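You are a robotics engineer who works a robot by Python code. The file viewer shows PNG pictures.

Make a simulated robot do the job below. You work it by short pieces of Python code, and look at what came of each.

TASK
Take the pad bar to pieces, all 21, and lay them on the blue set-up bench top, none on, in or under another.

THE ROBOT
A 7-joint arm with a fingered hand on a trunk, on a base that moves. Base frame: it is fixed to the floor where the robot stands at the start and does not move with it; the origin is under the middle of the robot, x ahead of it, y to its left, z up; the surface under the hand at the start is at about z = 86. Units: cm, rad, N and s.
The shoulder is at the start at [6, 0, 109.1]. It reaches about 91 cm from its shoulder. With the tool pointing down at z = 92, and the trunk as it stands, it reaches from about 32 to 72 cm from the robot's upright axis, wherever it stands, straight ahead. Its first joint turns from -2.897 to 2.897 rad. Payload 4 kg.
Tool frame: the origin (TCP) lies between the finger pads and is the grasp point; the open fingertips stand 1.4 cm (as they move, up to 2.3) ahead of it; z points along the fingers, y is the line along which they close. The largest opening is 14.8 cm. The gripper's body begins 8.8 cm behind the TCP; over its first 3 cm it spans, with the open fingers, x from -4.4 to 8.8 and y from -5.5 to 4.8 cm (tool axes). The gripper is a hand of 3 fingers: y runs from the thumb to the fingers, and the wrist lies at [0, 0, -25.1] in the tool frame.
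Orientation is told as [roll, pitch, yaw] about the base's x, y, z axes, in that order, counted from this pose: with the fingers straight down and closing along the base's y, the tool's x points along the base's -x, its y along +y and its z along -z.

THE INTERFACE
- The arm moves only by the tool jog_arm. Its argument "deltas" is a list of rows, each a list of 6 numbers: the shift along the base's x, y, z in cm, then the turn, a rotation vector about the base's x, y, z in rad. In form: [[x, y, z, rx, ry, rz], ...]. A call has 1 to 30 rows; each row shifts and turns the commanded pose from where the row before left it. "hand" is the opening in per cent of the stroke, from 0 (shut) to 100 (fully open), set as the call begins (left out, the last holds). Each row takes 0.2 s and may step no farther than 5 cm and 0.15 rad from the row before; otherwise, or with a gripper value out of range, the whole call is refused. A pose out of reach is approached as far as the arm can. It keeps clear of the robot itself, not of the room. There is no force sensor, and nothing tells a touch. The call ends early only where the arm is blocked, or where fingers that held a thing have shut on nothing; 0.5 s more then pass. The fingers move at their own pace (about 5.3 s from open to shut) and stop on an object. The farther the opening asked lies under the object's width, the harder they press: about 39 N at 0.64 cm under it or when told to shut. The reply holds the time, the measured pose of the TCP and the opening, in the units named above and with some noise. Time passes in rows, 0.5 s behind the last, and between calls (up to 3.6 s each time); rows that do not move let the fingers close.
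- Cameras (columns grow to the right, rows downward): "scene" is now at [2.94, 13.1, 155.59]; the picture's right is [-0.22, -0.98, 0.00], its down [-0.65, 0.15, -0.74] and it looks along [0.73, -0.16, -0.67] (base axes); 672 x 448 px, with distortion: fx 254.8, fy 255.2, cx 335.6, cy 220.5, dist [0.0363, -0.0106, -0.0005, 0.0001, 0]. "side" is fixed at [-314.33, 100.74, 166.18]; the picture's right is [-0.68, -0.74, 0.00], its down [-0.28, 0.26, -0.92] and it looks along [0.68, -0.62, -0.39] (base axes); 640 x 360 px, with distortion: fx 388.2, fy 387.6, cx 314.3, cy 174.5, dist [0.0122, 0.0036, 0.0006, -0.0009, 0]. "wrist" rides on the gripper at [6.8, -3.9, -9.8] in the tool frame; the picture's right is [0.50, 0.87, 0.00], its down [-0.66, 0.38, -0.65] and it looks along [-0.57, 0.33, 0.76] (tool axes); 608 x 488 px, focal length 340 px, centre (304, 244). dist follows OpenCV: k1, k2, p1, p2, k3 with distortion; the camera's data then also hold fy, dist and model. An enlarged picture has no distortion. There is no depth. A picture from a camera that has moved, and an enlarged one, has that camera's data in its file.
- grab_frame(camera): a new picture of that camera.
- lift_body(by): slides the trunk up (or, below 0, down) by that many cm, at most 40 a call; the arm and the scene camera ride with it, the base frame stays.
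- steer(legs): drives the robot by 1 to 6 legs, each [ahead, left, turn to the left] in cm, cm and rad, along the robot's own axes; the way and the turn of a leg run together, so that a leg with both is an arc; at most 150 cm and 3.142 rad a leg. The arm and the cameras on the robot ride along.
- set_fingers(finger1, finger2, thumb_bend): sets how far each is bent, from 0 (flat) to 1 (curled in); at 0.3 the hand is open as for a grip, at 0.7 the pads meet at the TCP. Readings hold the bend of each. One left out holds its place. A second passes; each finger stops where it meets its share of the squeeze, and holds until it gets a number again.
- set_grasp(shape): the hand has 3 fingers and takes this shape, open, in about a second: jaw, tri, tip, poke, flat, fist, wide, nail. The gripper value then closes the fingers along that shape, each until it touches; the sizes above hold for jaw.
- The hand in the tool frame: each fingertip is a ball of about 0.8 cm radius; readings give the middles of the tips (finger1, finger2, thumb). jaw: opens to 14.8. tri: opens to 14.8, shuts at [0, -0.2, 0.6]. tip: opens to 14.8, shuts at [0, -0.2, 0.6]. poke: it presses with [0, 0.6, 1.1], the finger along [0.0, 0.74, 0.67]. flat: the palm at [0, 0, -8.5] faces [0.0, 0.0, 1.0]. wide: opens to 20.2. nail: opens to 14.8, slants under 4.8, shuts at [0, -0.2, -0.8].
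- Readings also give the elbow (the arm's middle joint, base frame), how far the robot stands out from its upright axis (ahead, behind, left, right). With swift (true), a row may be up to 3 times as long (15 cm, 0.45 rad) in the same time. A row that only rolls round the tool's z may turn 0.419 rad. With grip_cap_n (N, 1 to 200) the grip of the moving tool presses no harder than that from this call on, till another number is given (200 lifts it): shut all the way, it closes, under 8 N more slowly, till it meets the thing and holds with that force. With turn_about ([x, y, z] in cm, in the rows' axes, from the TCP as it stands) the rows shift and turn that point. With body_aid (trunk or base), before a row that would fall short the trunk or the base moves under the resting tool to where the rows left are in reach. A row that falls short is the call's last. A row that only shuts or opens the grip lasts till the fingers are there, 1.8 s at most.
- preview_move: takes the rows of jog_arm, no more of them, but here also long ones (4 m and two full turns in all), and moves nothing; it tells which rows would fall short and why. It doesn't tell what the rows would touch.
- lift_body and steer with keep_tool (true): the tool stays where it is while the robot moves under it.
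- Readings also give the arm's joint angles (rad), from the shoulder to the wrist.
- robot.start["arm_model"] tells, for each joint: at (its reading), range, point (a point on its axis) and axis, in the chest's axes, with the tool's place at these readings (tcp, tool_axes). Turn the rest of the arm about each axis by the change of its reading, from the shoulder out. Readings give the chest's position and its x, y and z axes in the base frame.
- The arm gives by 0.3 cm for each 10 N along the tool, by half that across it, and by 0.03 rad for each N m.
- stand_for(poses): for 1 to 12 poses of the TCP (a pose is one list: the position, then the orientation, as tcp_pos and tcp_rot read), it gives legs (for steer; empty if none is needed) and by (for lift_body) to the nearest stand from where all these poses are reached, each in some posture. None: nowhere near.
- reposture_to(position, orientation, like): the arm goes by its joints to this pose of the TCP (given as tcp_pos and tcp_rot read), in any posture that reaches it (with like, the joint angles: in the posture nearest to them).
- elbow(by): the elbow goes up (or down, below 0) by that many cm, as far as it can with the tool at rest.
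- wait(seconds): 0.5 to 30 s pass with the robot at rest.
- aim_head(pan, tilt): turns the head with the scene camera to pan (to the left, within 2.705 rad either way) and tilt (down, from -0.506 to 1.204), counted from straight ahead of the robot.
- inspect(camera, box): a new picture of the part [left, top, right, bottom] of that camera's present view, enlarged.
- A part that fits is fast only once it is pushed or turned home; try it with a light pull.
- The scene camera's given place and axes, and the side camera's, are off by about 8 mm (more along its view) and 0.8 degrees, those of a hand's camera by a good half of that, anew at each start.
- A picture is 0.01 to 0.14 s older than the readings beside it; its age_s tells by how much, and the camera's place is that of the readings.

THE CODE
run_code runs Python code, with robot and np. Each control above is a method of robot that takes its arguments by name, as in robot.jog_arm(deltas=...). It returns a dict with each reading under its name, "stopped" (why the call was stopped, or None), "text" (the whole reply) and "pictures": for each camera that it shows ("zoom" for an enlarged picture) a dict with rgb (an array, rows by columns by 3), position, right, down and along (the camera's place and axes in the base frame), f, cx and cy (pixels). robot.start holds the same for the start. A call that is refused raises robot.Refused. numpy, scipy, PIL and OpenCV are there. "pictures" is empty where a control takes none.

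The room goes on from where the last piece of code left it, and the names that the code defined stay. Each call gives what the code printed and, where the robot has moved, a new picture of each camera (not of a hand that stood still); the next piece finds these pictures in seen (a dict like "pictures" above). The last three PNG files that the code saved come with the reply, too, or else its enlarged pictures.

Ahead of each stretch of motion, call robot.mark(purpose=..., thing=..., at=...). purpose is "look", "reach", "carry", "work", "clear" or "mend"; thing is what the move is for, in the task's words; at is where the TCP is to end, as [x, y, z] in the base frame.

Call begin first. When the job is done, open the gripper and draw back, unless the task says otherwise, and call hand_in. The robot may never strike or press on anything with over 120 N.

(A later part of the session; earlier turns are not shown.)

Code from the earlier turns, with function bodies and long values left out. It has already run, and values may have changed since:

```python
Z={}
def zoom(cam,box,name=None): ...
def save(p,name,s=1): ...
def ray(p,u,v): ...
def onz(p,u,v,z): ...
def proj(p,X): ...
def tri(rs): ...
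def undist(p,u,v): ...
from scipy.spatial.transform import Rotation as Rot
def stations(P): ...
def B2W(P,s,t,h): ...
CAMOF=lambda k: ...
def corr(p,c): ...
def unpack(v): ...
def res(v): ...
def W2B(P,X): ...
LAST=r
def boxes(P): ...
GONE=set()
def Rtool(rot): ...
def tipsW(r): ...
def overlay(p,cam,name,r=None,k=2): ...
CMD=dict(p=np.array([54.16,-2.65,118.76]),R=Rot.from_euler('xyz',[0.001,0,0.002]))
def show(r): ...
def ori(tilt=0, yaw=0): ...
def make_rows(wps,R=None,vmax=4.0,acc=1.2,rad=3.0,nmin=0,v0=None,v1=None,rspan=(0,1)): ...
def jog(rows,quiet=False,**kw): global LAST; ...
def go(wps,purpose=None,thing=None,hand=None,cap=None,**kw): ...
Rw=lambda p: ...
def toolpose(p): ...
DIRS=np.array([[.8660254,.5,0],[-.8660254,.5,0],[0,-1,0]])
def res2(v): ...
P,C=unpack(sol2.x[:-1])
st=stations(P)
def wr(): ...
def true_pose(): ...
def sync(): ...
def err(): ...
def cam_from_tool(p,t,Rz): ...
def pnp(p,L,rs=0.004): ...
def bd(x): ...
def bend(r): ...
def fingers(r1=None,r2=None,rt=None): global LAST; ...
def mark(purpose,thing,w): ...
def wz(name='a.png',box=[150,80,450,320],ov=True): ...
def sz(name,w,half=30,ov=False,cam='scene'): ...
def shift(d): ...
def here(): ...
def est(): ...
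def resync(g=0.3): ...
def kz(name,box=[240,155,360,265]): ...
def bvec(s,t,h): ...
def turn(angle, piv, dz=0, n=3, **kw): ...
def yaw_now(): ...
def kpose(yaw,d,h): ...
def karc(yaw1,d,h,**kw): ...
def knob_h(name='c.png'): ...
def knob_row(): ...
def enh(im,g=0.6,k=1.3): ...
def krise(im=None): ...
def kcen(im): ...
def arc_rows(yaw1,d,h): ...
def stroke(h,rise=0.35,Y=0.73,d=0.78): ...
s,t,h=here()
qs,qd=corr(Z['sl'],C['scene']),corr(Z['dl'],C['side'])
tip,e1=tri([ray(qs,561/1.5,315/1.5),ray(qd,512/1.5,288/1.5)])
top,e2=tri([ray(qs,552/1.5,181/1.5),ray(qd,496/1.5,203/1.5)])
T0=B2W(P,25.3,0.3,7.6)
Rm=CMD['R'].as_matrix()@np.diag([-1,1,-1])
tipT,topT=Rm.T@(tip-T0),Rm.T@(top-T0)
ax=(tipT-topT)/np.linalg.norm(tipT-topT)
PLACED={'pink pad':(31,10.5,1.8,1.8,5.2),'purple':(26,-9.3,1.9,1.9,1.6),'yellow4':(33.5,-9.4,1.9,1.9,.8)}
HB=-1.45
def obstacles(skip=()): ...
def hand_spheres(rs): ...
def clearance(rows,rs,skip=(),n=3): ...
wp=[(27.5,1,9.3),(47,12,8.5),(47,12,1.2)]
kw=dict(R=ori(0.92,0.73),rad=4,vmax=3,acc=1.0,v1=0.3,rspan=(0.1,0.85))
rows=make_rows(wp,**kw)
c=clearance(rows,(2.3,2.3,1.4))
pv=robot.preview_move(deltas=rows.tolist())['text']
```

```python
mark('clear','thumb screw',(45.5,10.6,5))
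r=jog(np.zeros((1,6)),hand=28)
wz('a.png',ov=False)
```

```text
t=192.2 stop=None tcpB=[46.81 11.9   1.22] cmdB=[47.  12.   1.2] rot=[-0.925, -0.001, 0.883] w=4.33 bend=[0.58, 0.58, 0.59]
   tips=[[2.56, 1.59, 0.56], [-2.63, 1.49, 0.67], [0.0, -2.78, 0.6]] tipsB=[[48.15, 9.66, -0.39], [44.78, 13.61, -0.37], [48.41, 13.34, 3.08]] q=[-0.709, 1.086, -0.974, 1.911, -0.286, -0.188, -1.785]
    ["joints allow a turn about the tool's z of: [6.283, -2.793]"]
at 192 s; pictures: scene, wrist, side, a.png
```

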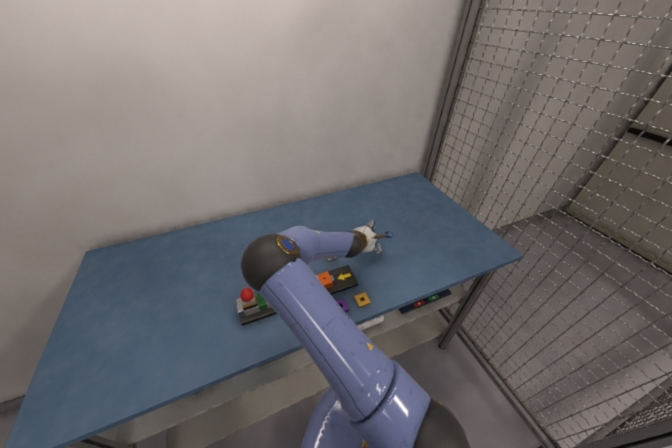

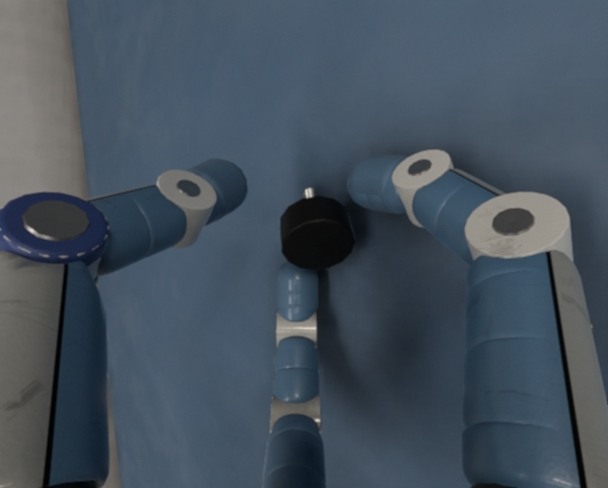

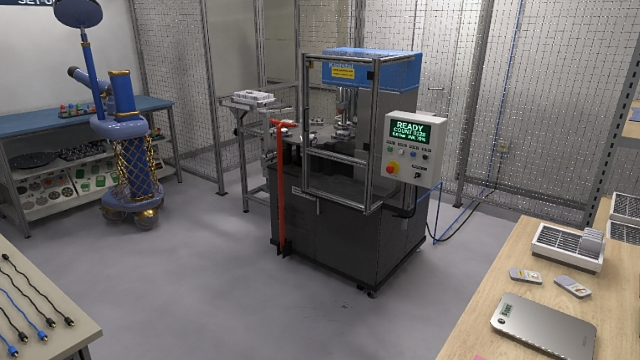

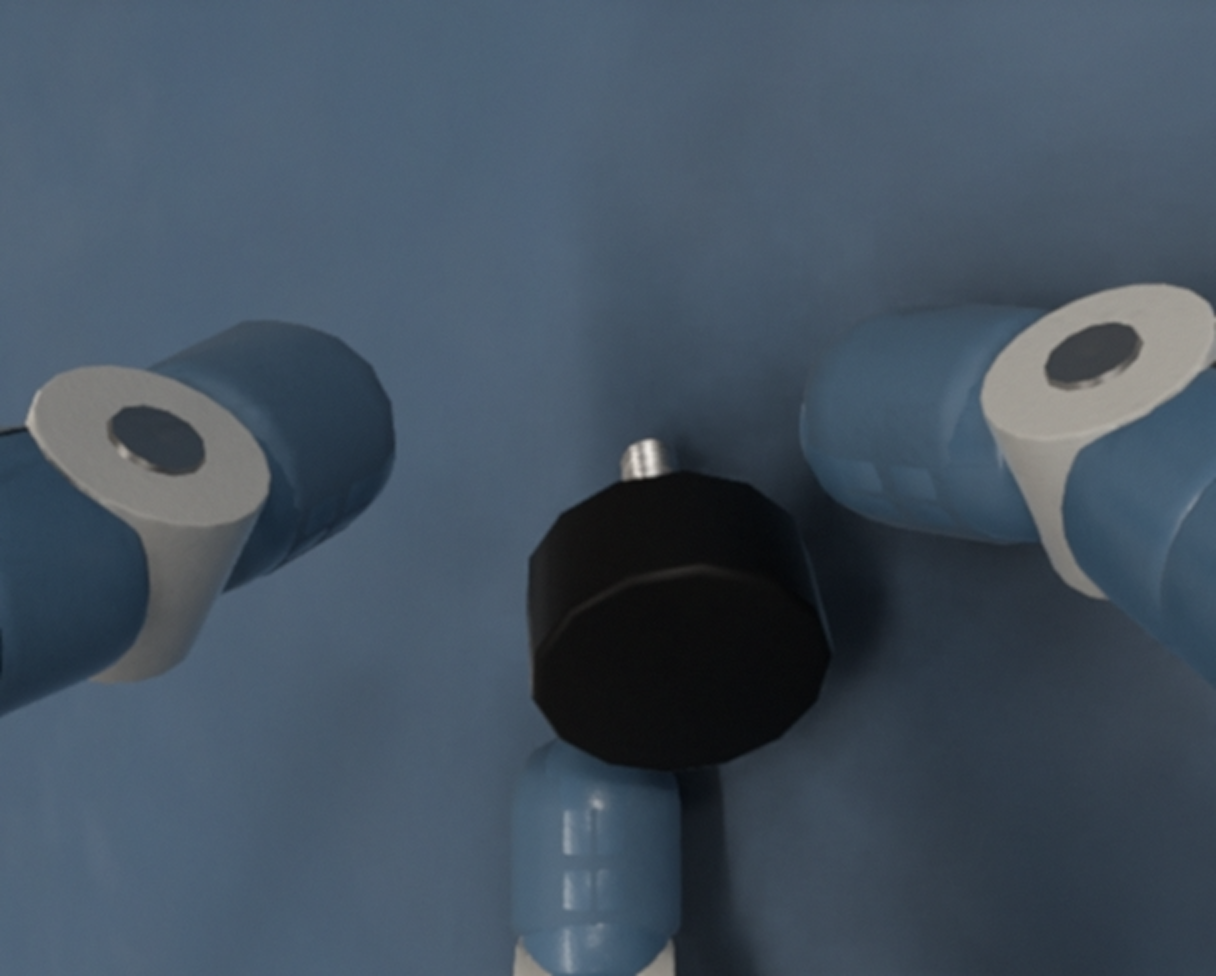

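```python
TILT=0.2
def pinch_tcp(s,t,h,tilt=TILT,y=1.62): return (s+y*np.cos(tilt)-0.65*np.sin(tilt),t,h+y*np.sin(tilt)+0.65*np.cos(tilt))
def safe_go(wp,purpose,thing,rs,skip=(),minc=0.25,hand=None,cap=None,**kw):
    rows=make_rows(wp,**kw); c=clearance(rows,rs,skip); pv=robot.preview_move(deltas=rows.tolist())['text'].split('\n')[0]; print(purpose,thing,len(rows),c,pv)
    assert c[0][0]>minc and pv.startswith('every')
    return go(wp,purpose,thing,hand=hand,cap=cap,**kw)
g=pinch_tcp(24.63,0,1.8)
r=safe_go([(45.3,10.5,8),(g[0]+1,0,9),g],'reach','orange clamp',(4.1,4.1,4.1),hand=45,R=ori(TILT),rad=4,vmax=3,acc=0.8,v1=0.5,rspan=(0.15,0.85)); resync()
PLACED['screw']=(47.3,12.3,2,2,2.8)
wz('a.png'); sz('b.png',(24,0,3),20,cam='side')
```

```text
reach orange clamp 16 [(0.49, 'o'), (0.88, 'plate'), (1.06, 'c4')] every row is in reach
t=195.6 stop=None tcpB=[26.18 -0.11  2.61] cmdB=[26.09  0.    2.76] rot=[-0.204, -0.002, 0.154] w=6.72 bend=[0.52, 0.52, 0.52]
   tips=[[3.61, 2.08, 0.63], [-3.58, 2.07, 0.59], [0.0, -4.05, 0.59]] tipsB=[[24.28, -3.73, 1.56], [24.25, 3.46, 1.62], [30.26, -0.09, 2.85]] q=[-0.703, 0.616, -0.611, 1.876, 0.197, 0.754, -1.684]
    ["joints allow a turn about the tool's z of: [5.411, -2.269]"]
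   est [26.05  0.06  2.5 ] off by [-0.04  0.06 -0.26]
at 196 s; pictures: scene, wrist, side, a.png, b.png
```

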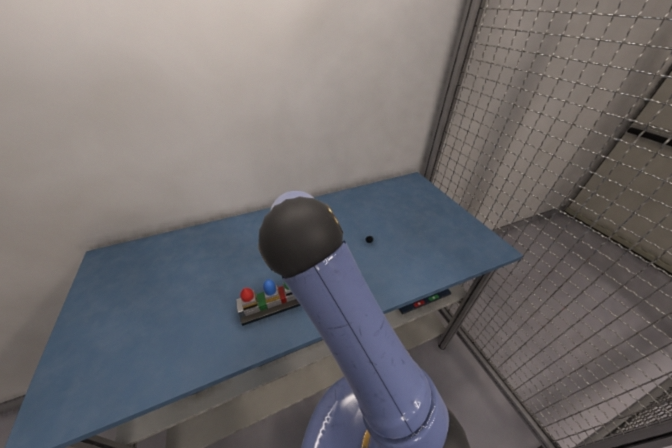

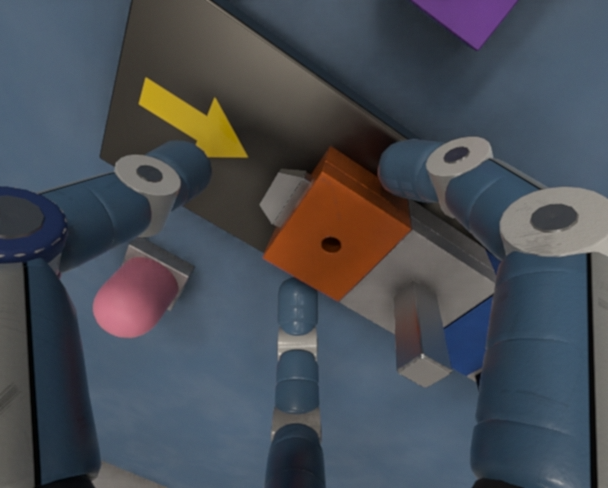

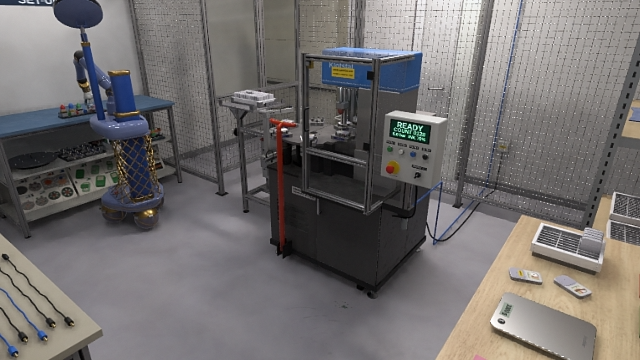

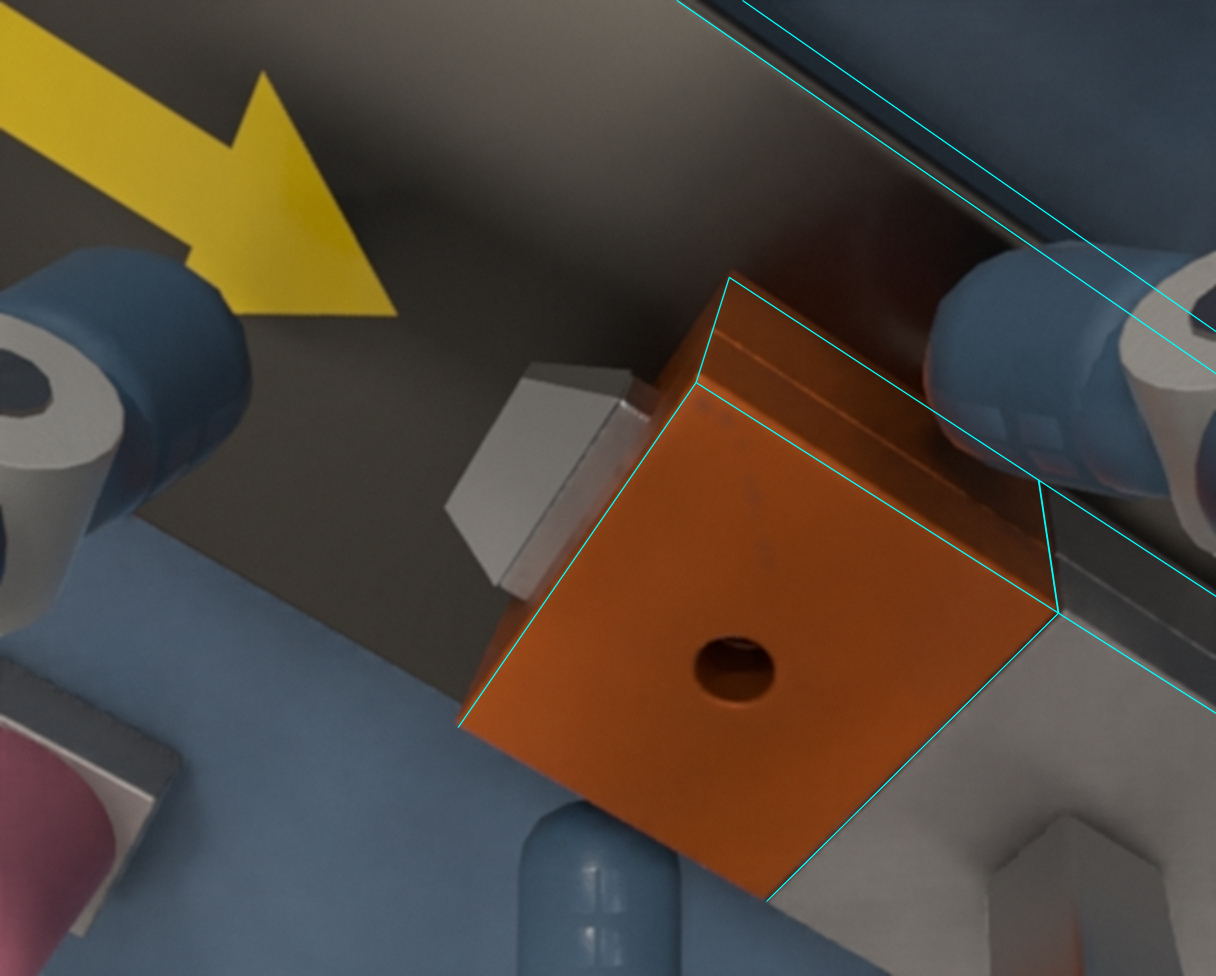

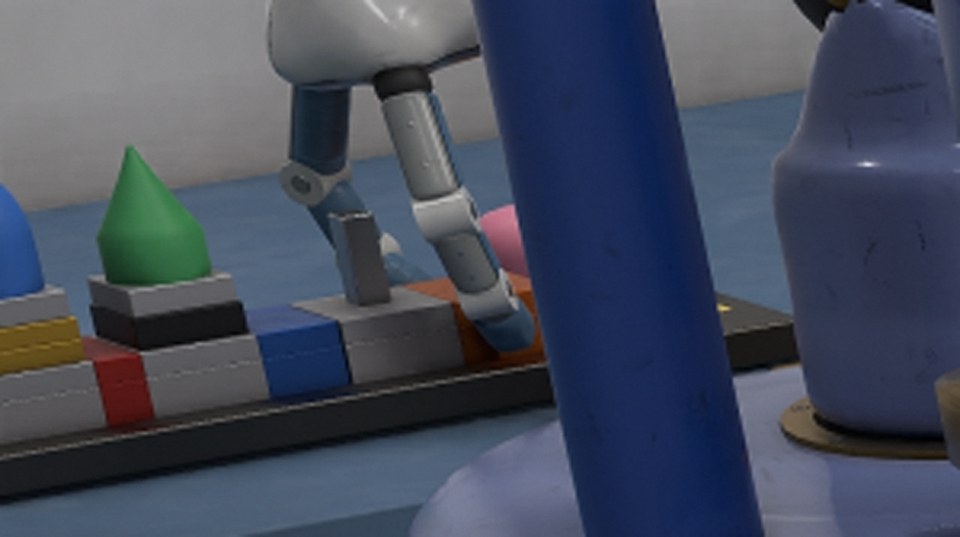

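```python
fingers(2.7,2.7); e0=est(); print(e0)
s,t,h=here()
r=go([(s+6,0,h)],'work','orange clamp',vmax=1.2,acc=0.35); print(est())
wz('a.png'); sz('b.png',(18,0,2),30,cam='side',ov=True)
```

```text
t=196.9 stop=None tcpB=[26.19 -0.13  2.61] cmdB=[26.08  0.02  2.68] rot=[-0.204, -0.003, 0.154] w=4.74 bend=[0.57, 0.57, 0.52]
   tips=[[2.95, 1.39, 0.62], [-2.75, 1.37, 0.59], [0.0, -4.05, 0.59]] tipsB=[[24.97, -3.08, 1.71], [24.96, 2.62, 1.76], [30.28, -0.11, 2.85]] q=[-0.703, 0.616, -0.611, 1.876, 0.195, 0.752, -1.684]
[26.07  0.04  2.5 ]
t=198.9 stop=None tcpB=[32.03 -0.32  2.48] cmdB=[32.08  0.    2.68] rot=[-0.202, -0.003, 0.154] w=4.78 bend=[0.56, 0.57, 0.52]
   tips=[[2.92, 1.52, 0.73], [-2.67, 1.47, 0.71], [0.0, -4.05, 0.59]] tipsB=[[30.7, -3.24, 1.45], [30.72, 2.35, 1.5], [36.12, -0.3, 2.71]] q=[-0.579, 0.613, -0.62, 1.885, 0.211, 0.724, -1.827]
    ["joints allow a turn about the tool's z of: [5.585, -2.269]"]
[31.98 -0.17  2.5 ]
at 199 s; pictures: scene, wrist, side, a.png, b.png
```

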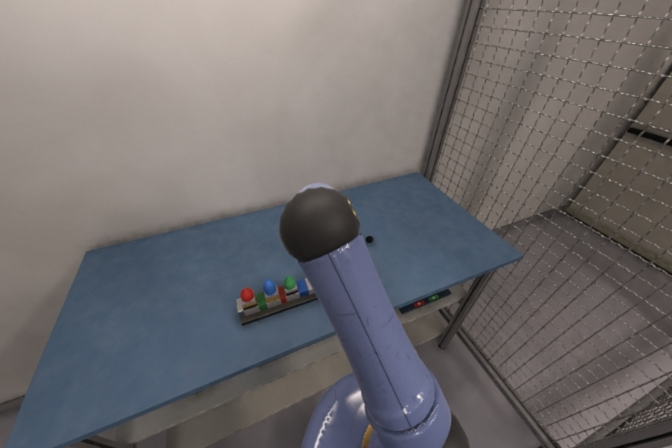

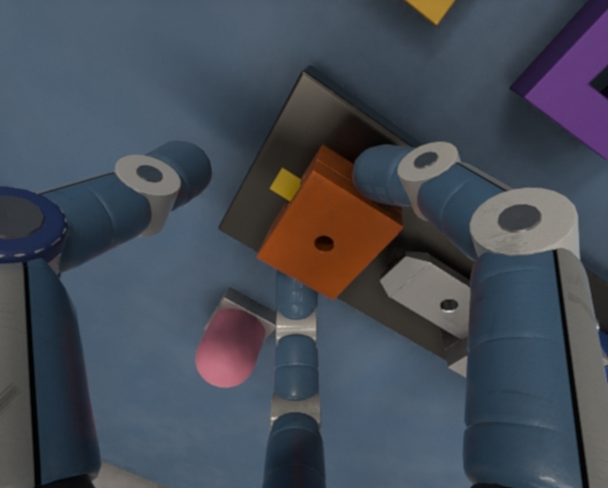

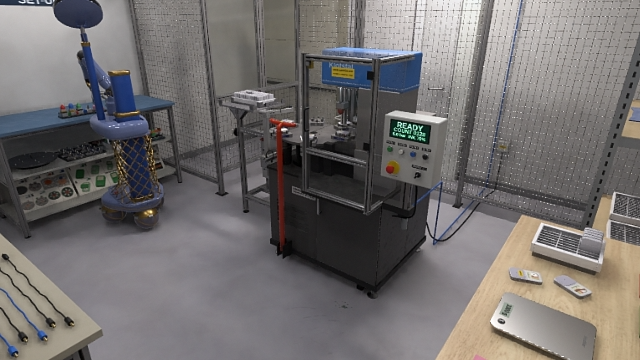

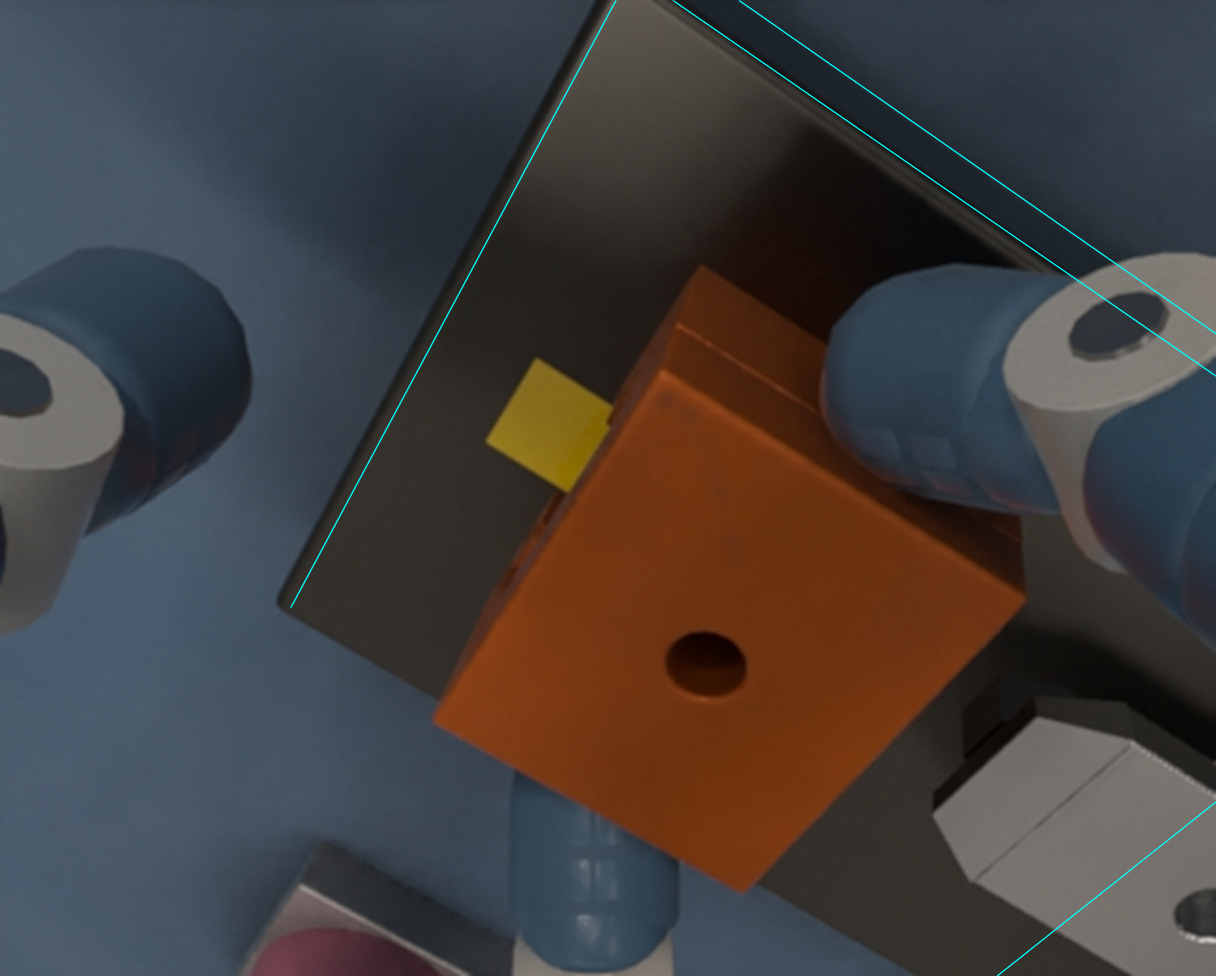

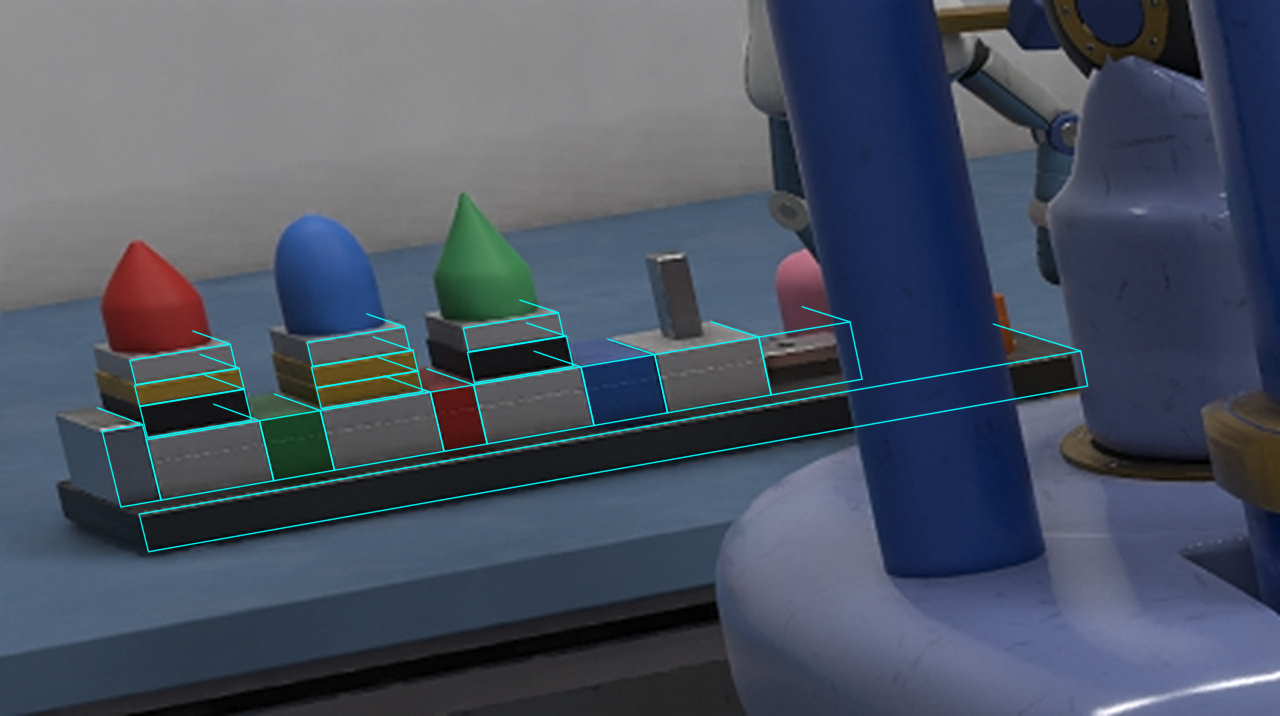

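```python
GONE.add('o'); s,t,h=here()
def place_slider(name,sc,tc,hg,lift=2.6,pre=()):
    s,t,_=here() if not pre else pre[-1]; x=pinch_tcp(sc,tc,0)[0]
    wp=list(pre)+[(s+2.5,t,hg+lift),(x,tc,hg+lift),(x,tc,hg+HB-0.03)]
    r=safe_go(wp,'carry',name,(3.4,3.4,4.1),rad=3,vmax=3.5,acc=0.8,v1=0.35); resync(); return r
def release(name,hand=45):
    s,t,h=here(); mark('clear',name,(s,t,h+4)); return jog(np.zeros((1,6)),hand=hand,grip_cap_n=14,quiet=True)
place_slider('orange clamp',40.5,1.5,h,lift=1.8); wz('a.png',ov=False)
release('orange clamp'); PLACED['clamp']=(40.5,1.5,1.8,2.2,2.4); wz('b.png',ov=False)
s,t,h=here(); g=pinch_tcp(st['m4'],0,1.85)
r=safe_go([(s,t,5.6),(g[0],0,5.6),g],'reach','carrier',(4.1,4.1,4.1),rad=2.5,vmax=3.5,acc=0.9,v1=0.5); resync()
wz('c.png')
```

```text
carry orange clamp 11 [(0.95, 'plate'), (2.5, 'rail'), (3.02, 'pink pad')] every row is in reach
t=201.4 stop=None tcpB=[42.03  1.35  1.1 ] cmdB=[41.96  1.5   1.2 ] rot=[-0.204, -0.003, 0.154] w=4.78 bend=[0.56, 0.57, 0.52]
   tips=[[2.92, 1.52, 0.73], [-2.67, 1.47, 0.71], [0.0, -4.05, 0.59]] tipsB=[[40.7, -1.57, 0.07], [40.72, 4.02, 0.11], [46.11, 1.37, 1.34]] q=[-0.312, 0.705, -0.574, 1.761, 0.255, 0.712, -2.047]
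    ["joints allow a turn about the tool's z of: [5.76, -1.92]"]
   est [42.01  1.53  1.13] off by [ 0.06  0.03 -0.07]
reach carrier 13 [(0.46, 'clamp'), (0.49, 'c4'), (0.71, 'rail')] every row is in reach
t=205.2 stop=None tcpB=[22.05 -0.3   2.62] cmdB=[22.26  0.    2.81] rot=[-0.204, -0.002, 0.154] w=6.7 bend=[0.52, 0.52, 0.52]
   tips=[[3.65, 2.13, 0.65], [-3.63, 2.11, 0.57], [0.0, -4.09, 0.61]] tipsB=[[20.12, -3.95, 1.54], [20.08, 3.33, 1.64], [26.18, -0.28, 2.85]] q=[-0.792, 0.623, -0.613, 1.861, 0.199, 0.78, -1.599]
    ["joints allow a turn about the tool's z of: [5.411, -2.443]"]
   est [22.14 -0.07  2.59] off by [-0.13 -0.07 -0.22]
at 205 s; pictures: scene, wrist, side, a.png, b.png, c.png
```

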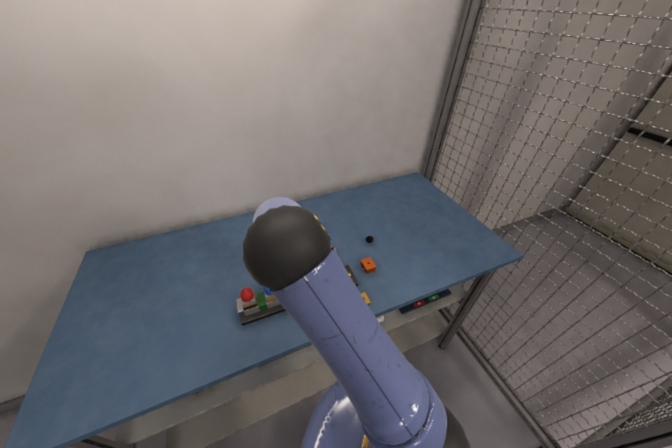

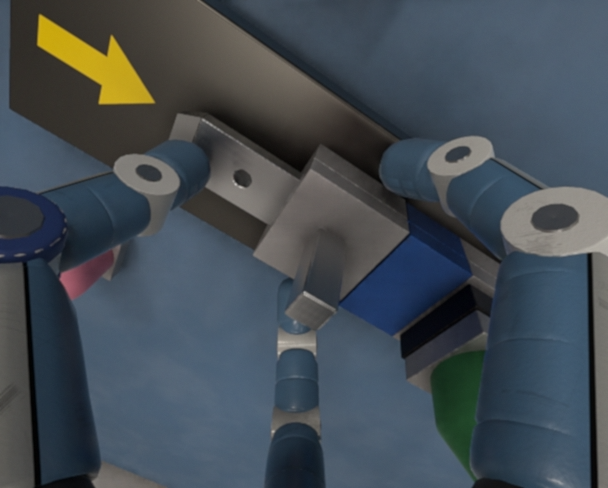

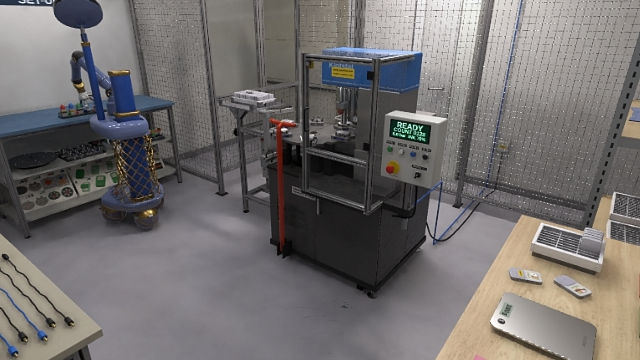

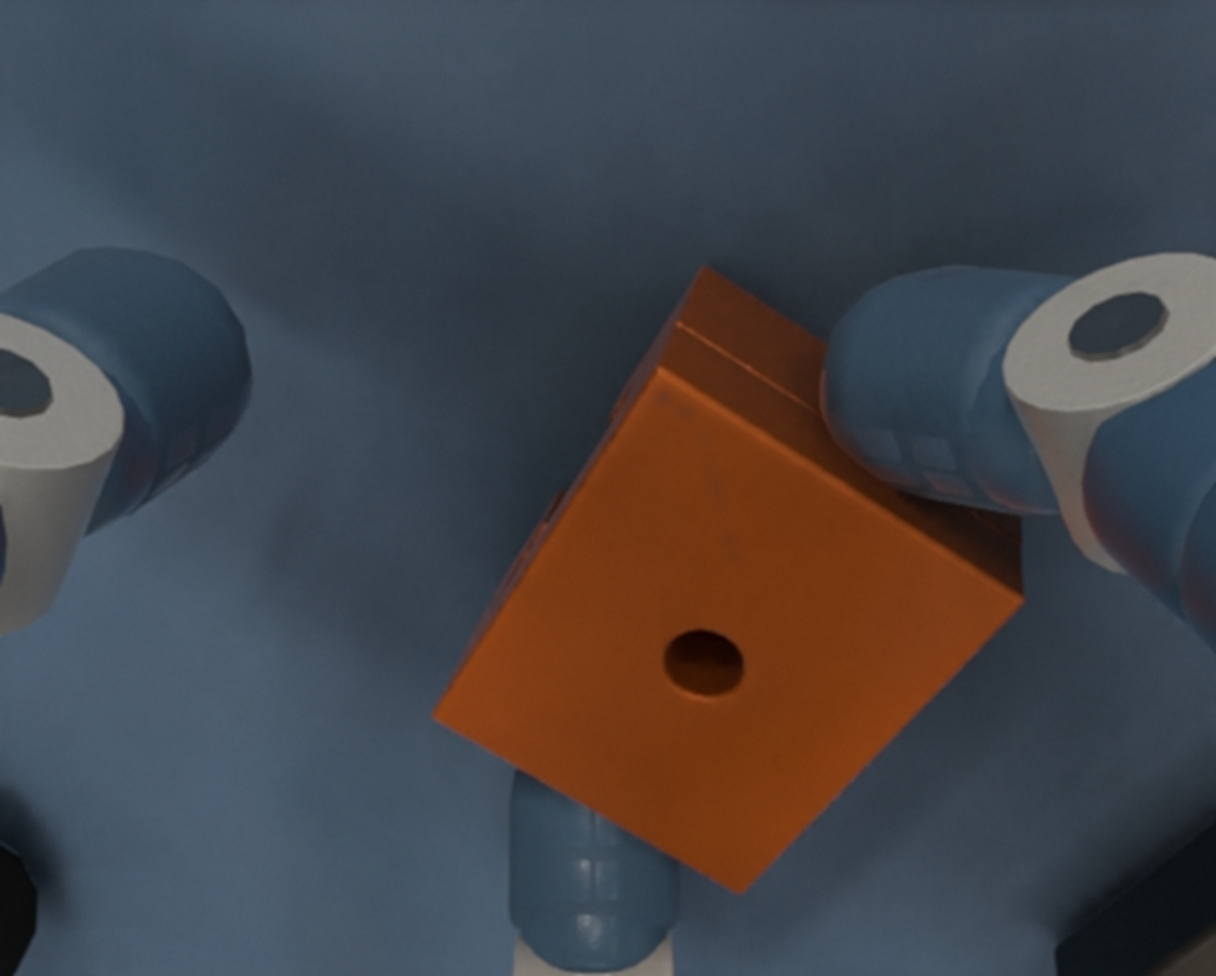

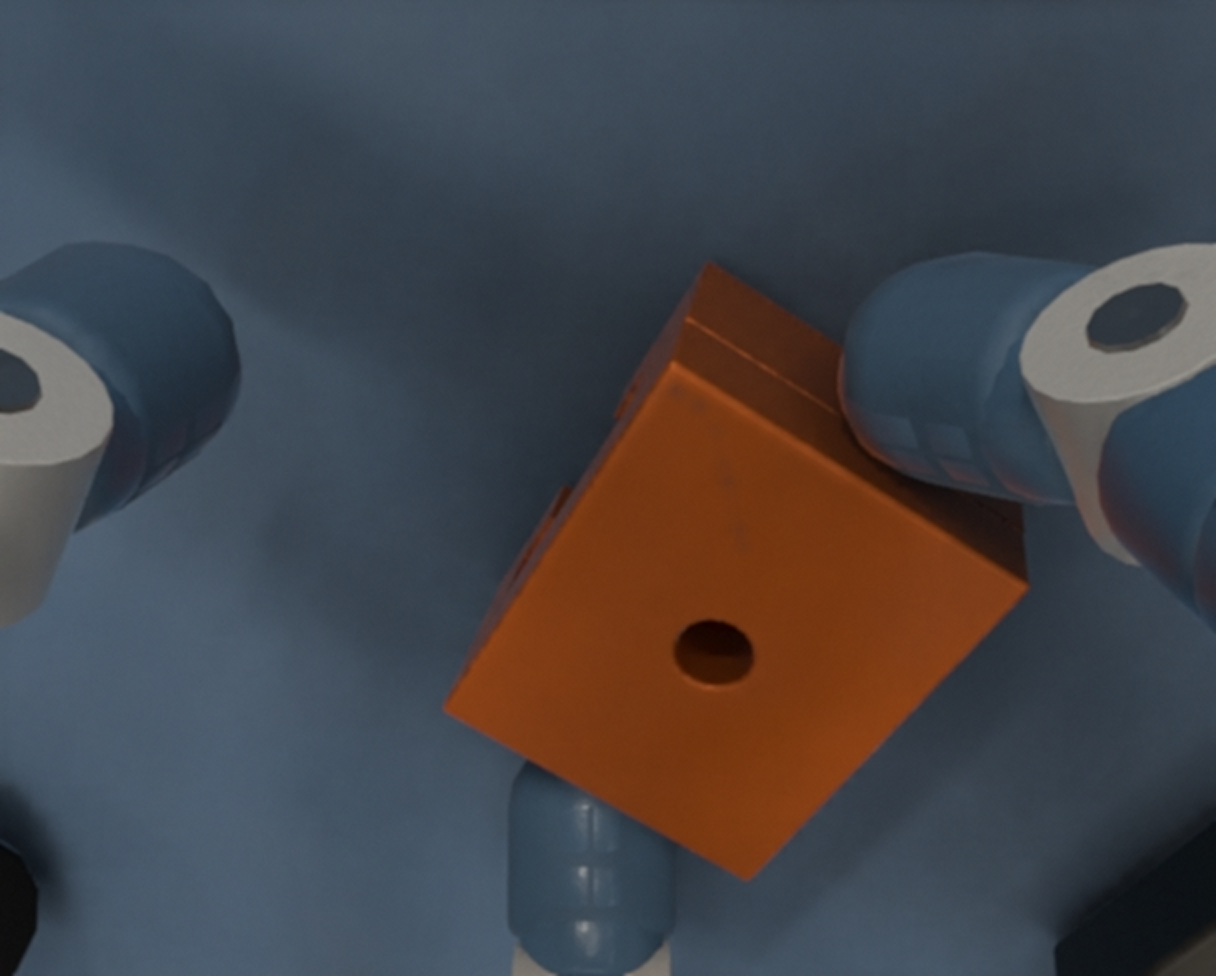

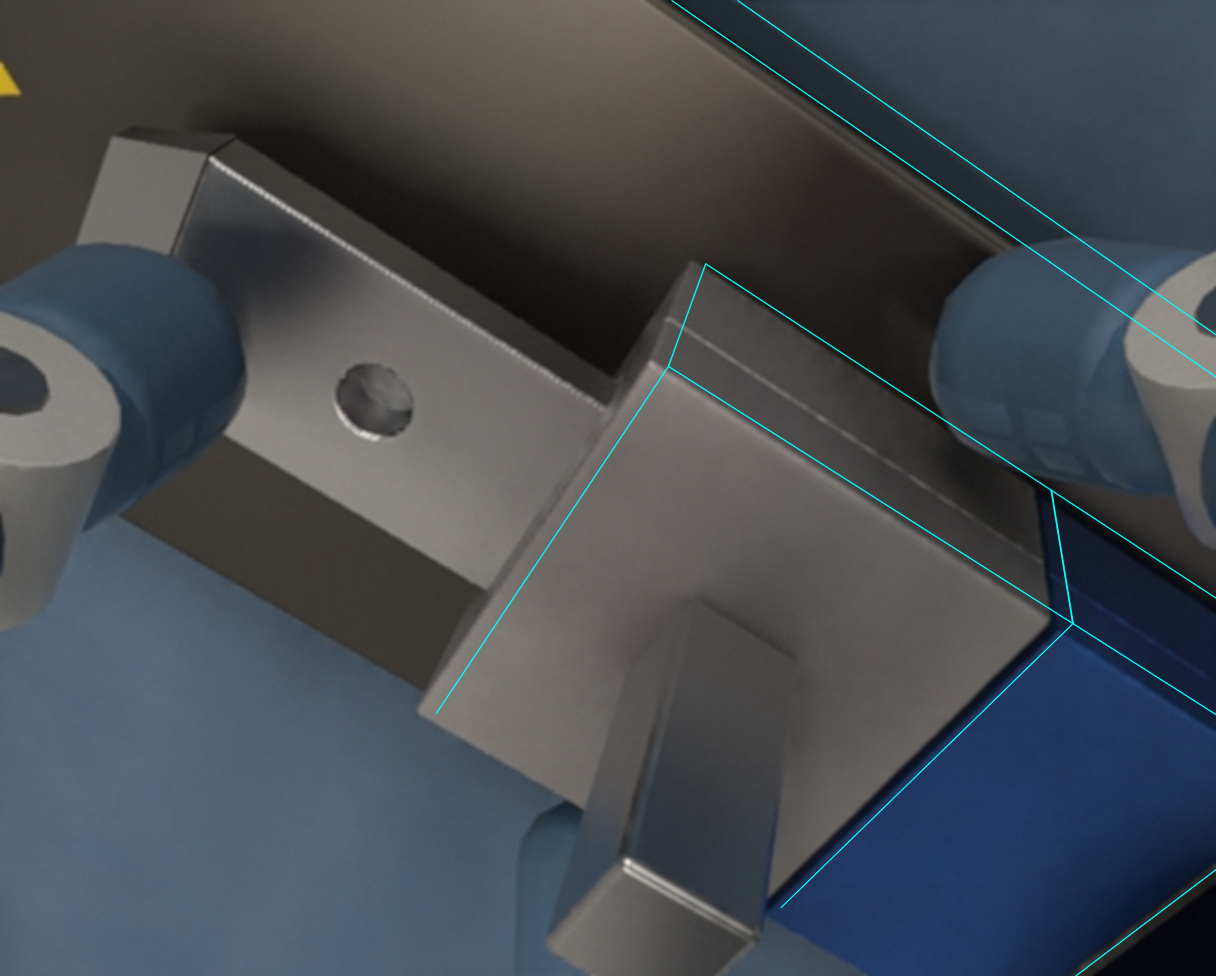

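```python
def slide(name,left,key):
    fingers(2.6,2.6); s,t,h=here(); GONE.add(key)
    r=safe_go([(s+28.5-left,0,h+0.02)],'work',name,(3.4,3.4,4.1),vmax=2.2,acc=0.45); print('   est',est()-here()); return h
def release(name,rs=(4.1,4.1,None)):
    s,t,h=here(); mark('clear',name,(s,t,h+4)); return fingers(*rs)
hg=slide('carrier',st['c4'],'c4'); wz('a.png')
assert LAST['bend'][0]<0.595
place_slider('carrier',68.5,-8,hg,lift=2.6); wz('b.png',ov=False); sz('c.png',(30,0,0),75,ov=True)
```

```text
t=206.5 stop=None tcpB=[22.04 -0.38  2.64] cmdB=[22.23 -0.02  2.74] rot=[-0.202, -0.003, 0.154] w=4.85 bend=[0.57, 0.58, 0.52]
   tips=[[2.86, 1.51, 0.66], [-2.68, 1.37, 0.59], [0.0, -4.09, 0.61]] tipsB=[[20.71, -3.24, 1.68], [20.8, 2.3, 1.79], [26.17, -0.36, 2.86]] q=[-0.792, 0.621, -0.613, 1.861, 0.199, 0.782, -1.599]
work carrier 10 [(0.64, 'rail'), (0.94, 'plate'), (1.03, 'b')] every row is in reach
t=208.8 stop=None tcpB=[31.87 -0.2   2.72] cmdB=[31.94 -0.    2.76] rot=[-0.202, -0.002, 0.154] w=4.94 bend=[0.56, 0.57, 0.52]
   tips=[[2.84, 1.62, 0.71], [-2.74, 1.62, 0.69], [0.0, -4.09, 0.61]] tipsB=[[30.44, -3.04, 1.69], [30.4, 2.54, 1.72], [36.0, -0.18, 2.94]] q=[-0.579, 0.611, -0.62, 1.88, 0.208, 0.73, -1.822]
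    ["joints allow a turn about the tool's z of: [5.585, -2.269]"]
   est [-0.03  0.02  0.06]
carry carrier 20 [(1.07, 'plate'), (2.42, 'clamp'), (2.43, 'rail')] every row is in reach
t=213.1 stop=None tcpB=[70.01 -8.26  1.24] cmdB=[69.96 -8.    1.26] rot=[-0.204, -0.003, 0.154] w=4.94 bend=[0.56, 0.57, 0.52]
   tips=[[2.84, 1.62, 0.71], [-2.74, 1.62, 0.69], [0.0, -4.09, 0.61]] tipsB=[[68.58, -11.1, 0.21], [68.55, -5.52, 0.24], [74.14, -8.24, 1.47]] q=[0.37, 0.846, -0.503, 1.442, 0.337, 0.785, -2.637]
    ["joints allow a turn about the tool's z of: [6.109, -1.222]"]
   est [69.93 -8.    1.23] off by [-0.02 -0.   -0.03]
at 213 s; pictures: scene, wrist, side, a.png, b.png, c.png
```

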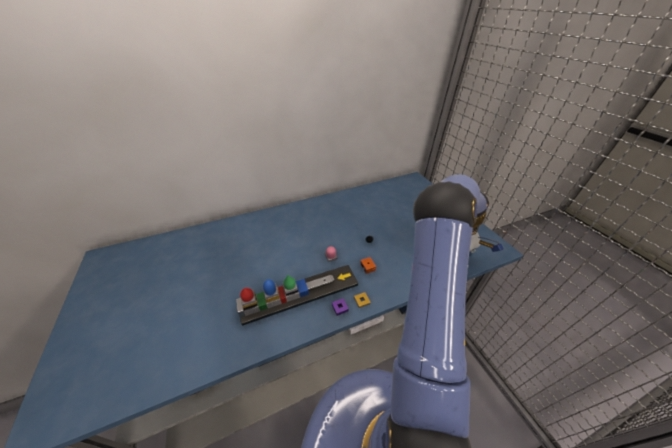

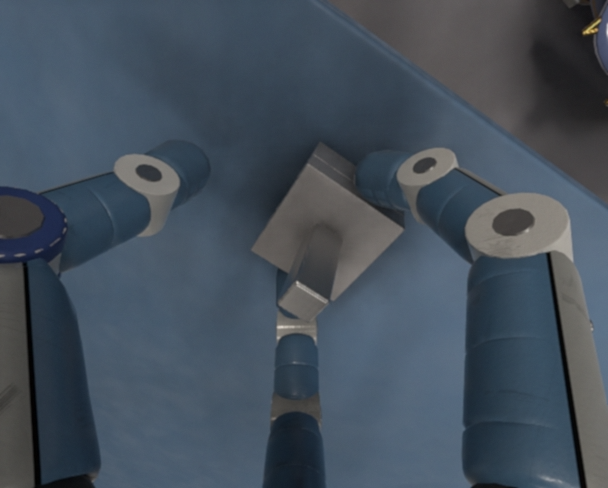

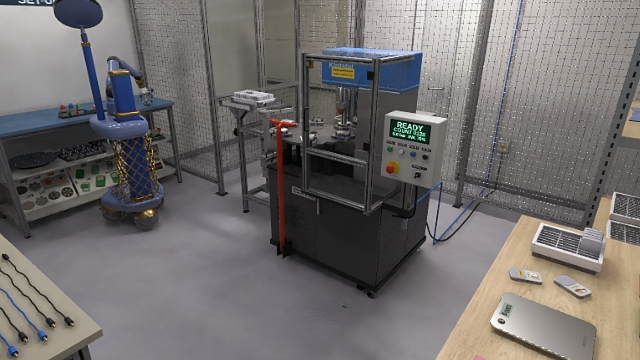

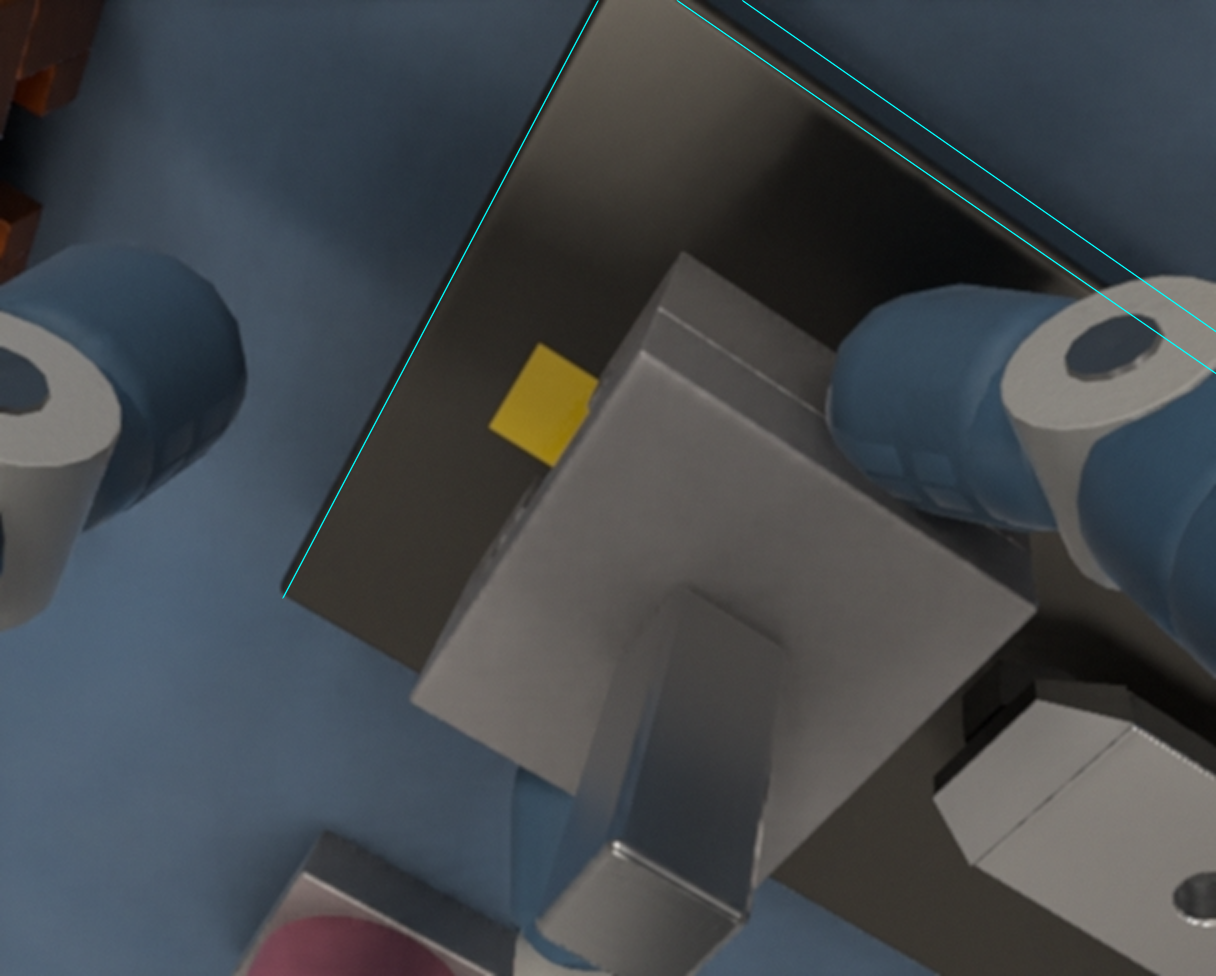

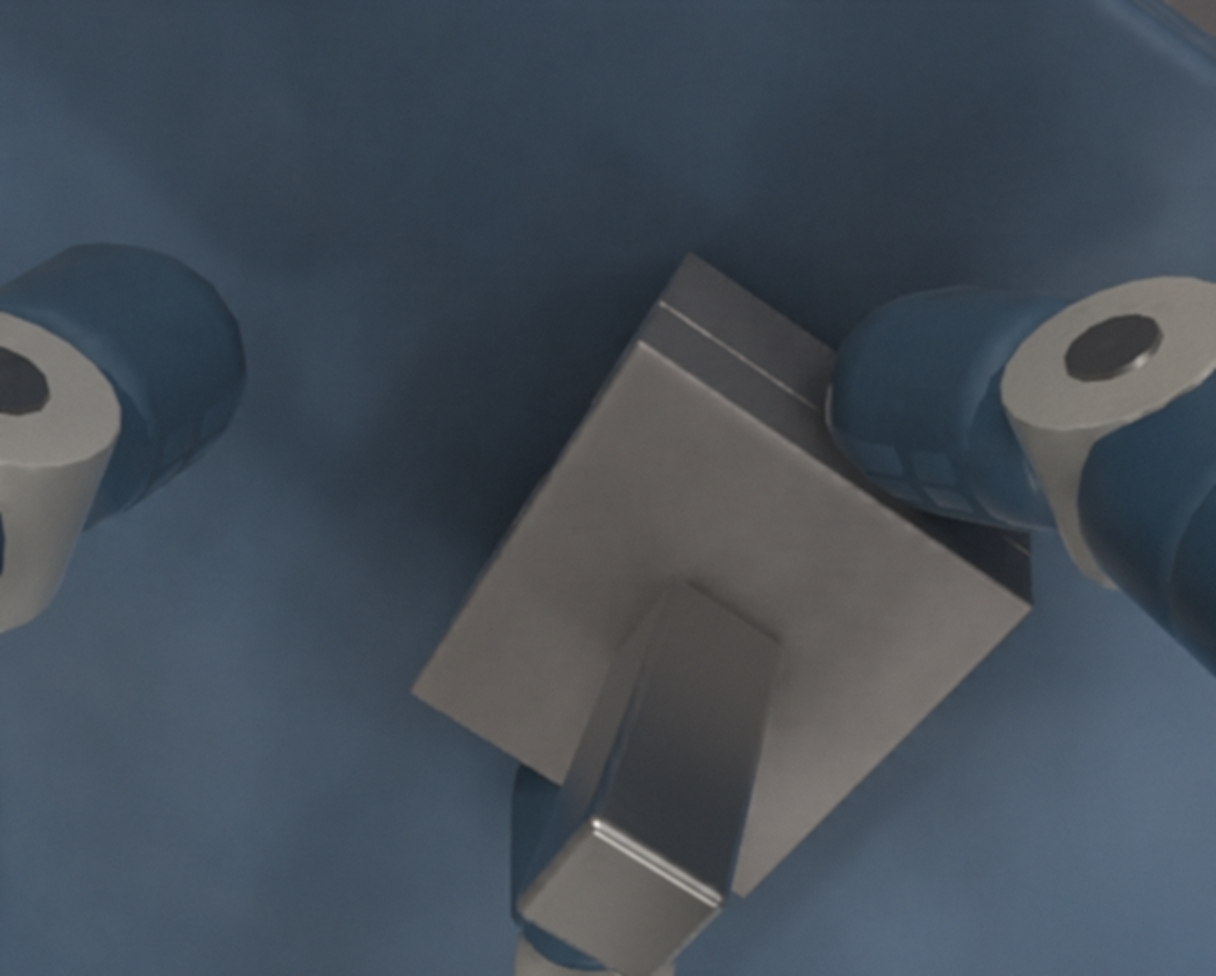

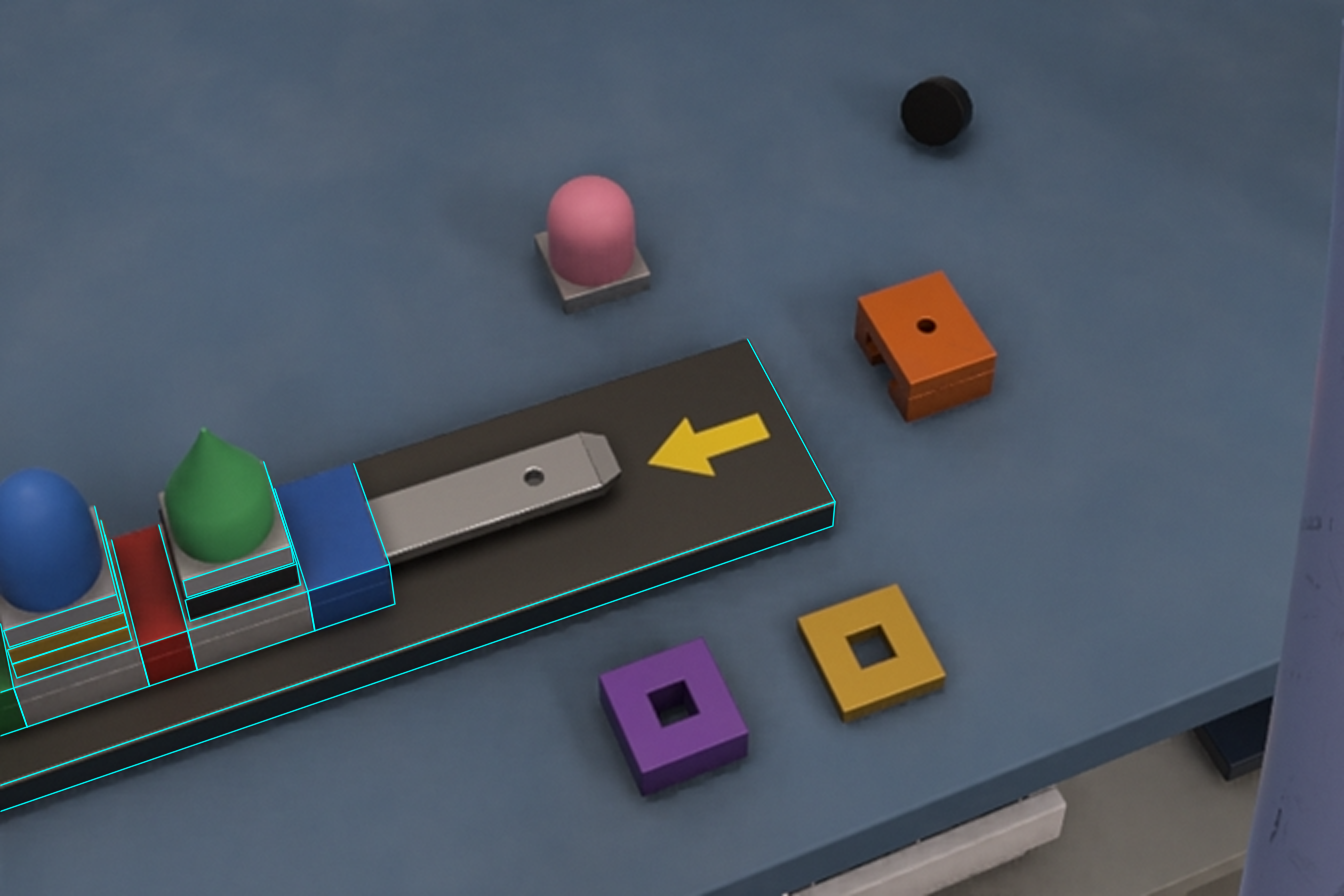

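```python
release('carrier'); PLACED['carrier4']=(68.5,-8,2.05,2.2,2.4); PLACED['cpost4']=(68.5,-8,.6,.6,5.7); wz('a.png',ov=False)
s,t,h=here(); m=st['m3']+0.4
r=safe_go([(s,t,8.5),(m,0,13.5),(m,0,5.15)],'reach','green pad',(3.8,3.8,3.8),hand=41,R=ori(),rad=4,vmax=4.5,acc=1.0,v1=0.5,rspan=(0.2,0.7),minc=0.2); resync()
wz('b.png'); sz('c.png',(13,0,5),20,cam='side')
```

```text
t=214.0 stop=None tcpB=[70.02 -8.24  1.24] cmdB=[69.95 -8.    1.25] rot=[-0.204, -0.003, 0.154] w=5.66 bend=[0.52, 0.52, 0.52]
   tips=[[3.73, 2.03, 0.68], [-3.61, 2.07, 0.65], [0.0, -4.09, 0.61]] tipsB=[[68.19, -11.97, 0.15], [68.11, -4.63, 0.19], [74.15, -8.22, 1.47]] q=[0.372, 0.846, -0.501, 1.44, 0.337, 0.787, -2.637]
reach green pad 22 [(0.21, 'carrier4'), (0.63, 'pad3'), (0.83, 'sh30')] every row is in reach
t=218.8 stop=None tcpB=[14.3  -0.08  5.05] cmdB=[14.34 -0.    5.15] rot=[-0.005, -0.002, 0.152] w=5.93 bend=[0.54, 0.54, 0.54]
   tips=[[3.23, 1.9, 0.64], [-3.33, 1.88, 0.66], [0.02, -3.73, 0.6]] tipsB=[[12.41, -3.32, 4.39], [12.41, 3.24, 4.38], [18.03, -0.09, 4.47]] q=[-0.698, 0.534, -0.415, 1.812, 0.269, 0.85, -1.566]
    ["joints allow a turn about the tool's z of: [5.236, -2.443]"]
   est [14.38  0.02  5.03] off by [ 0.05  0.02 -0.12]
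at 219 s; pictures: scene, wrist, side, a.png, b.png, c.png
```

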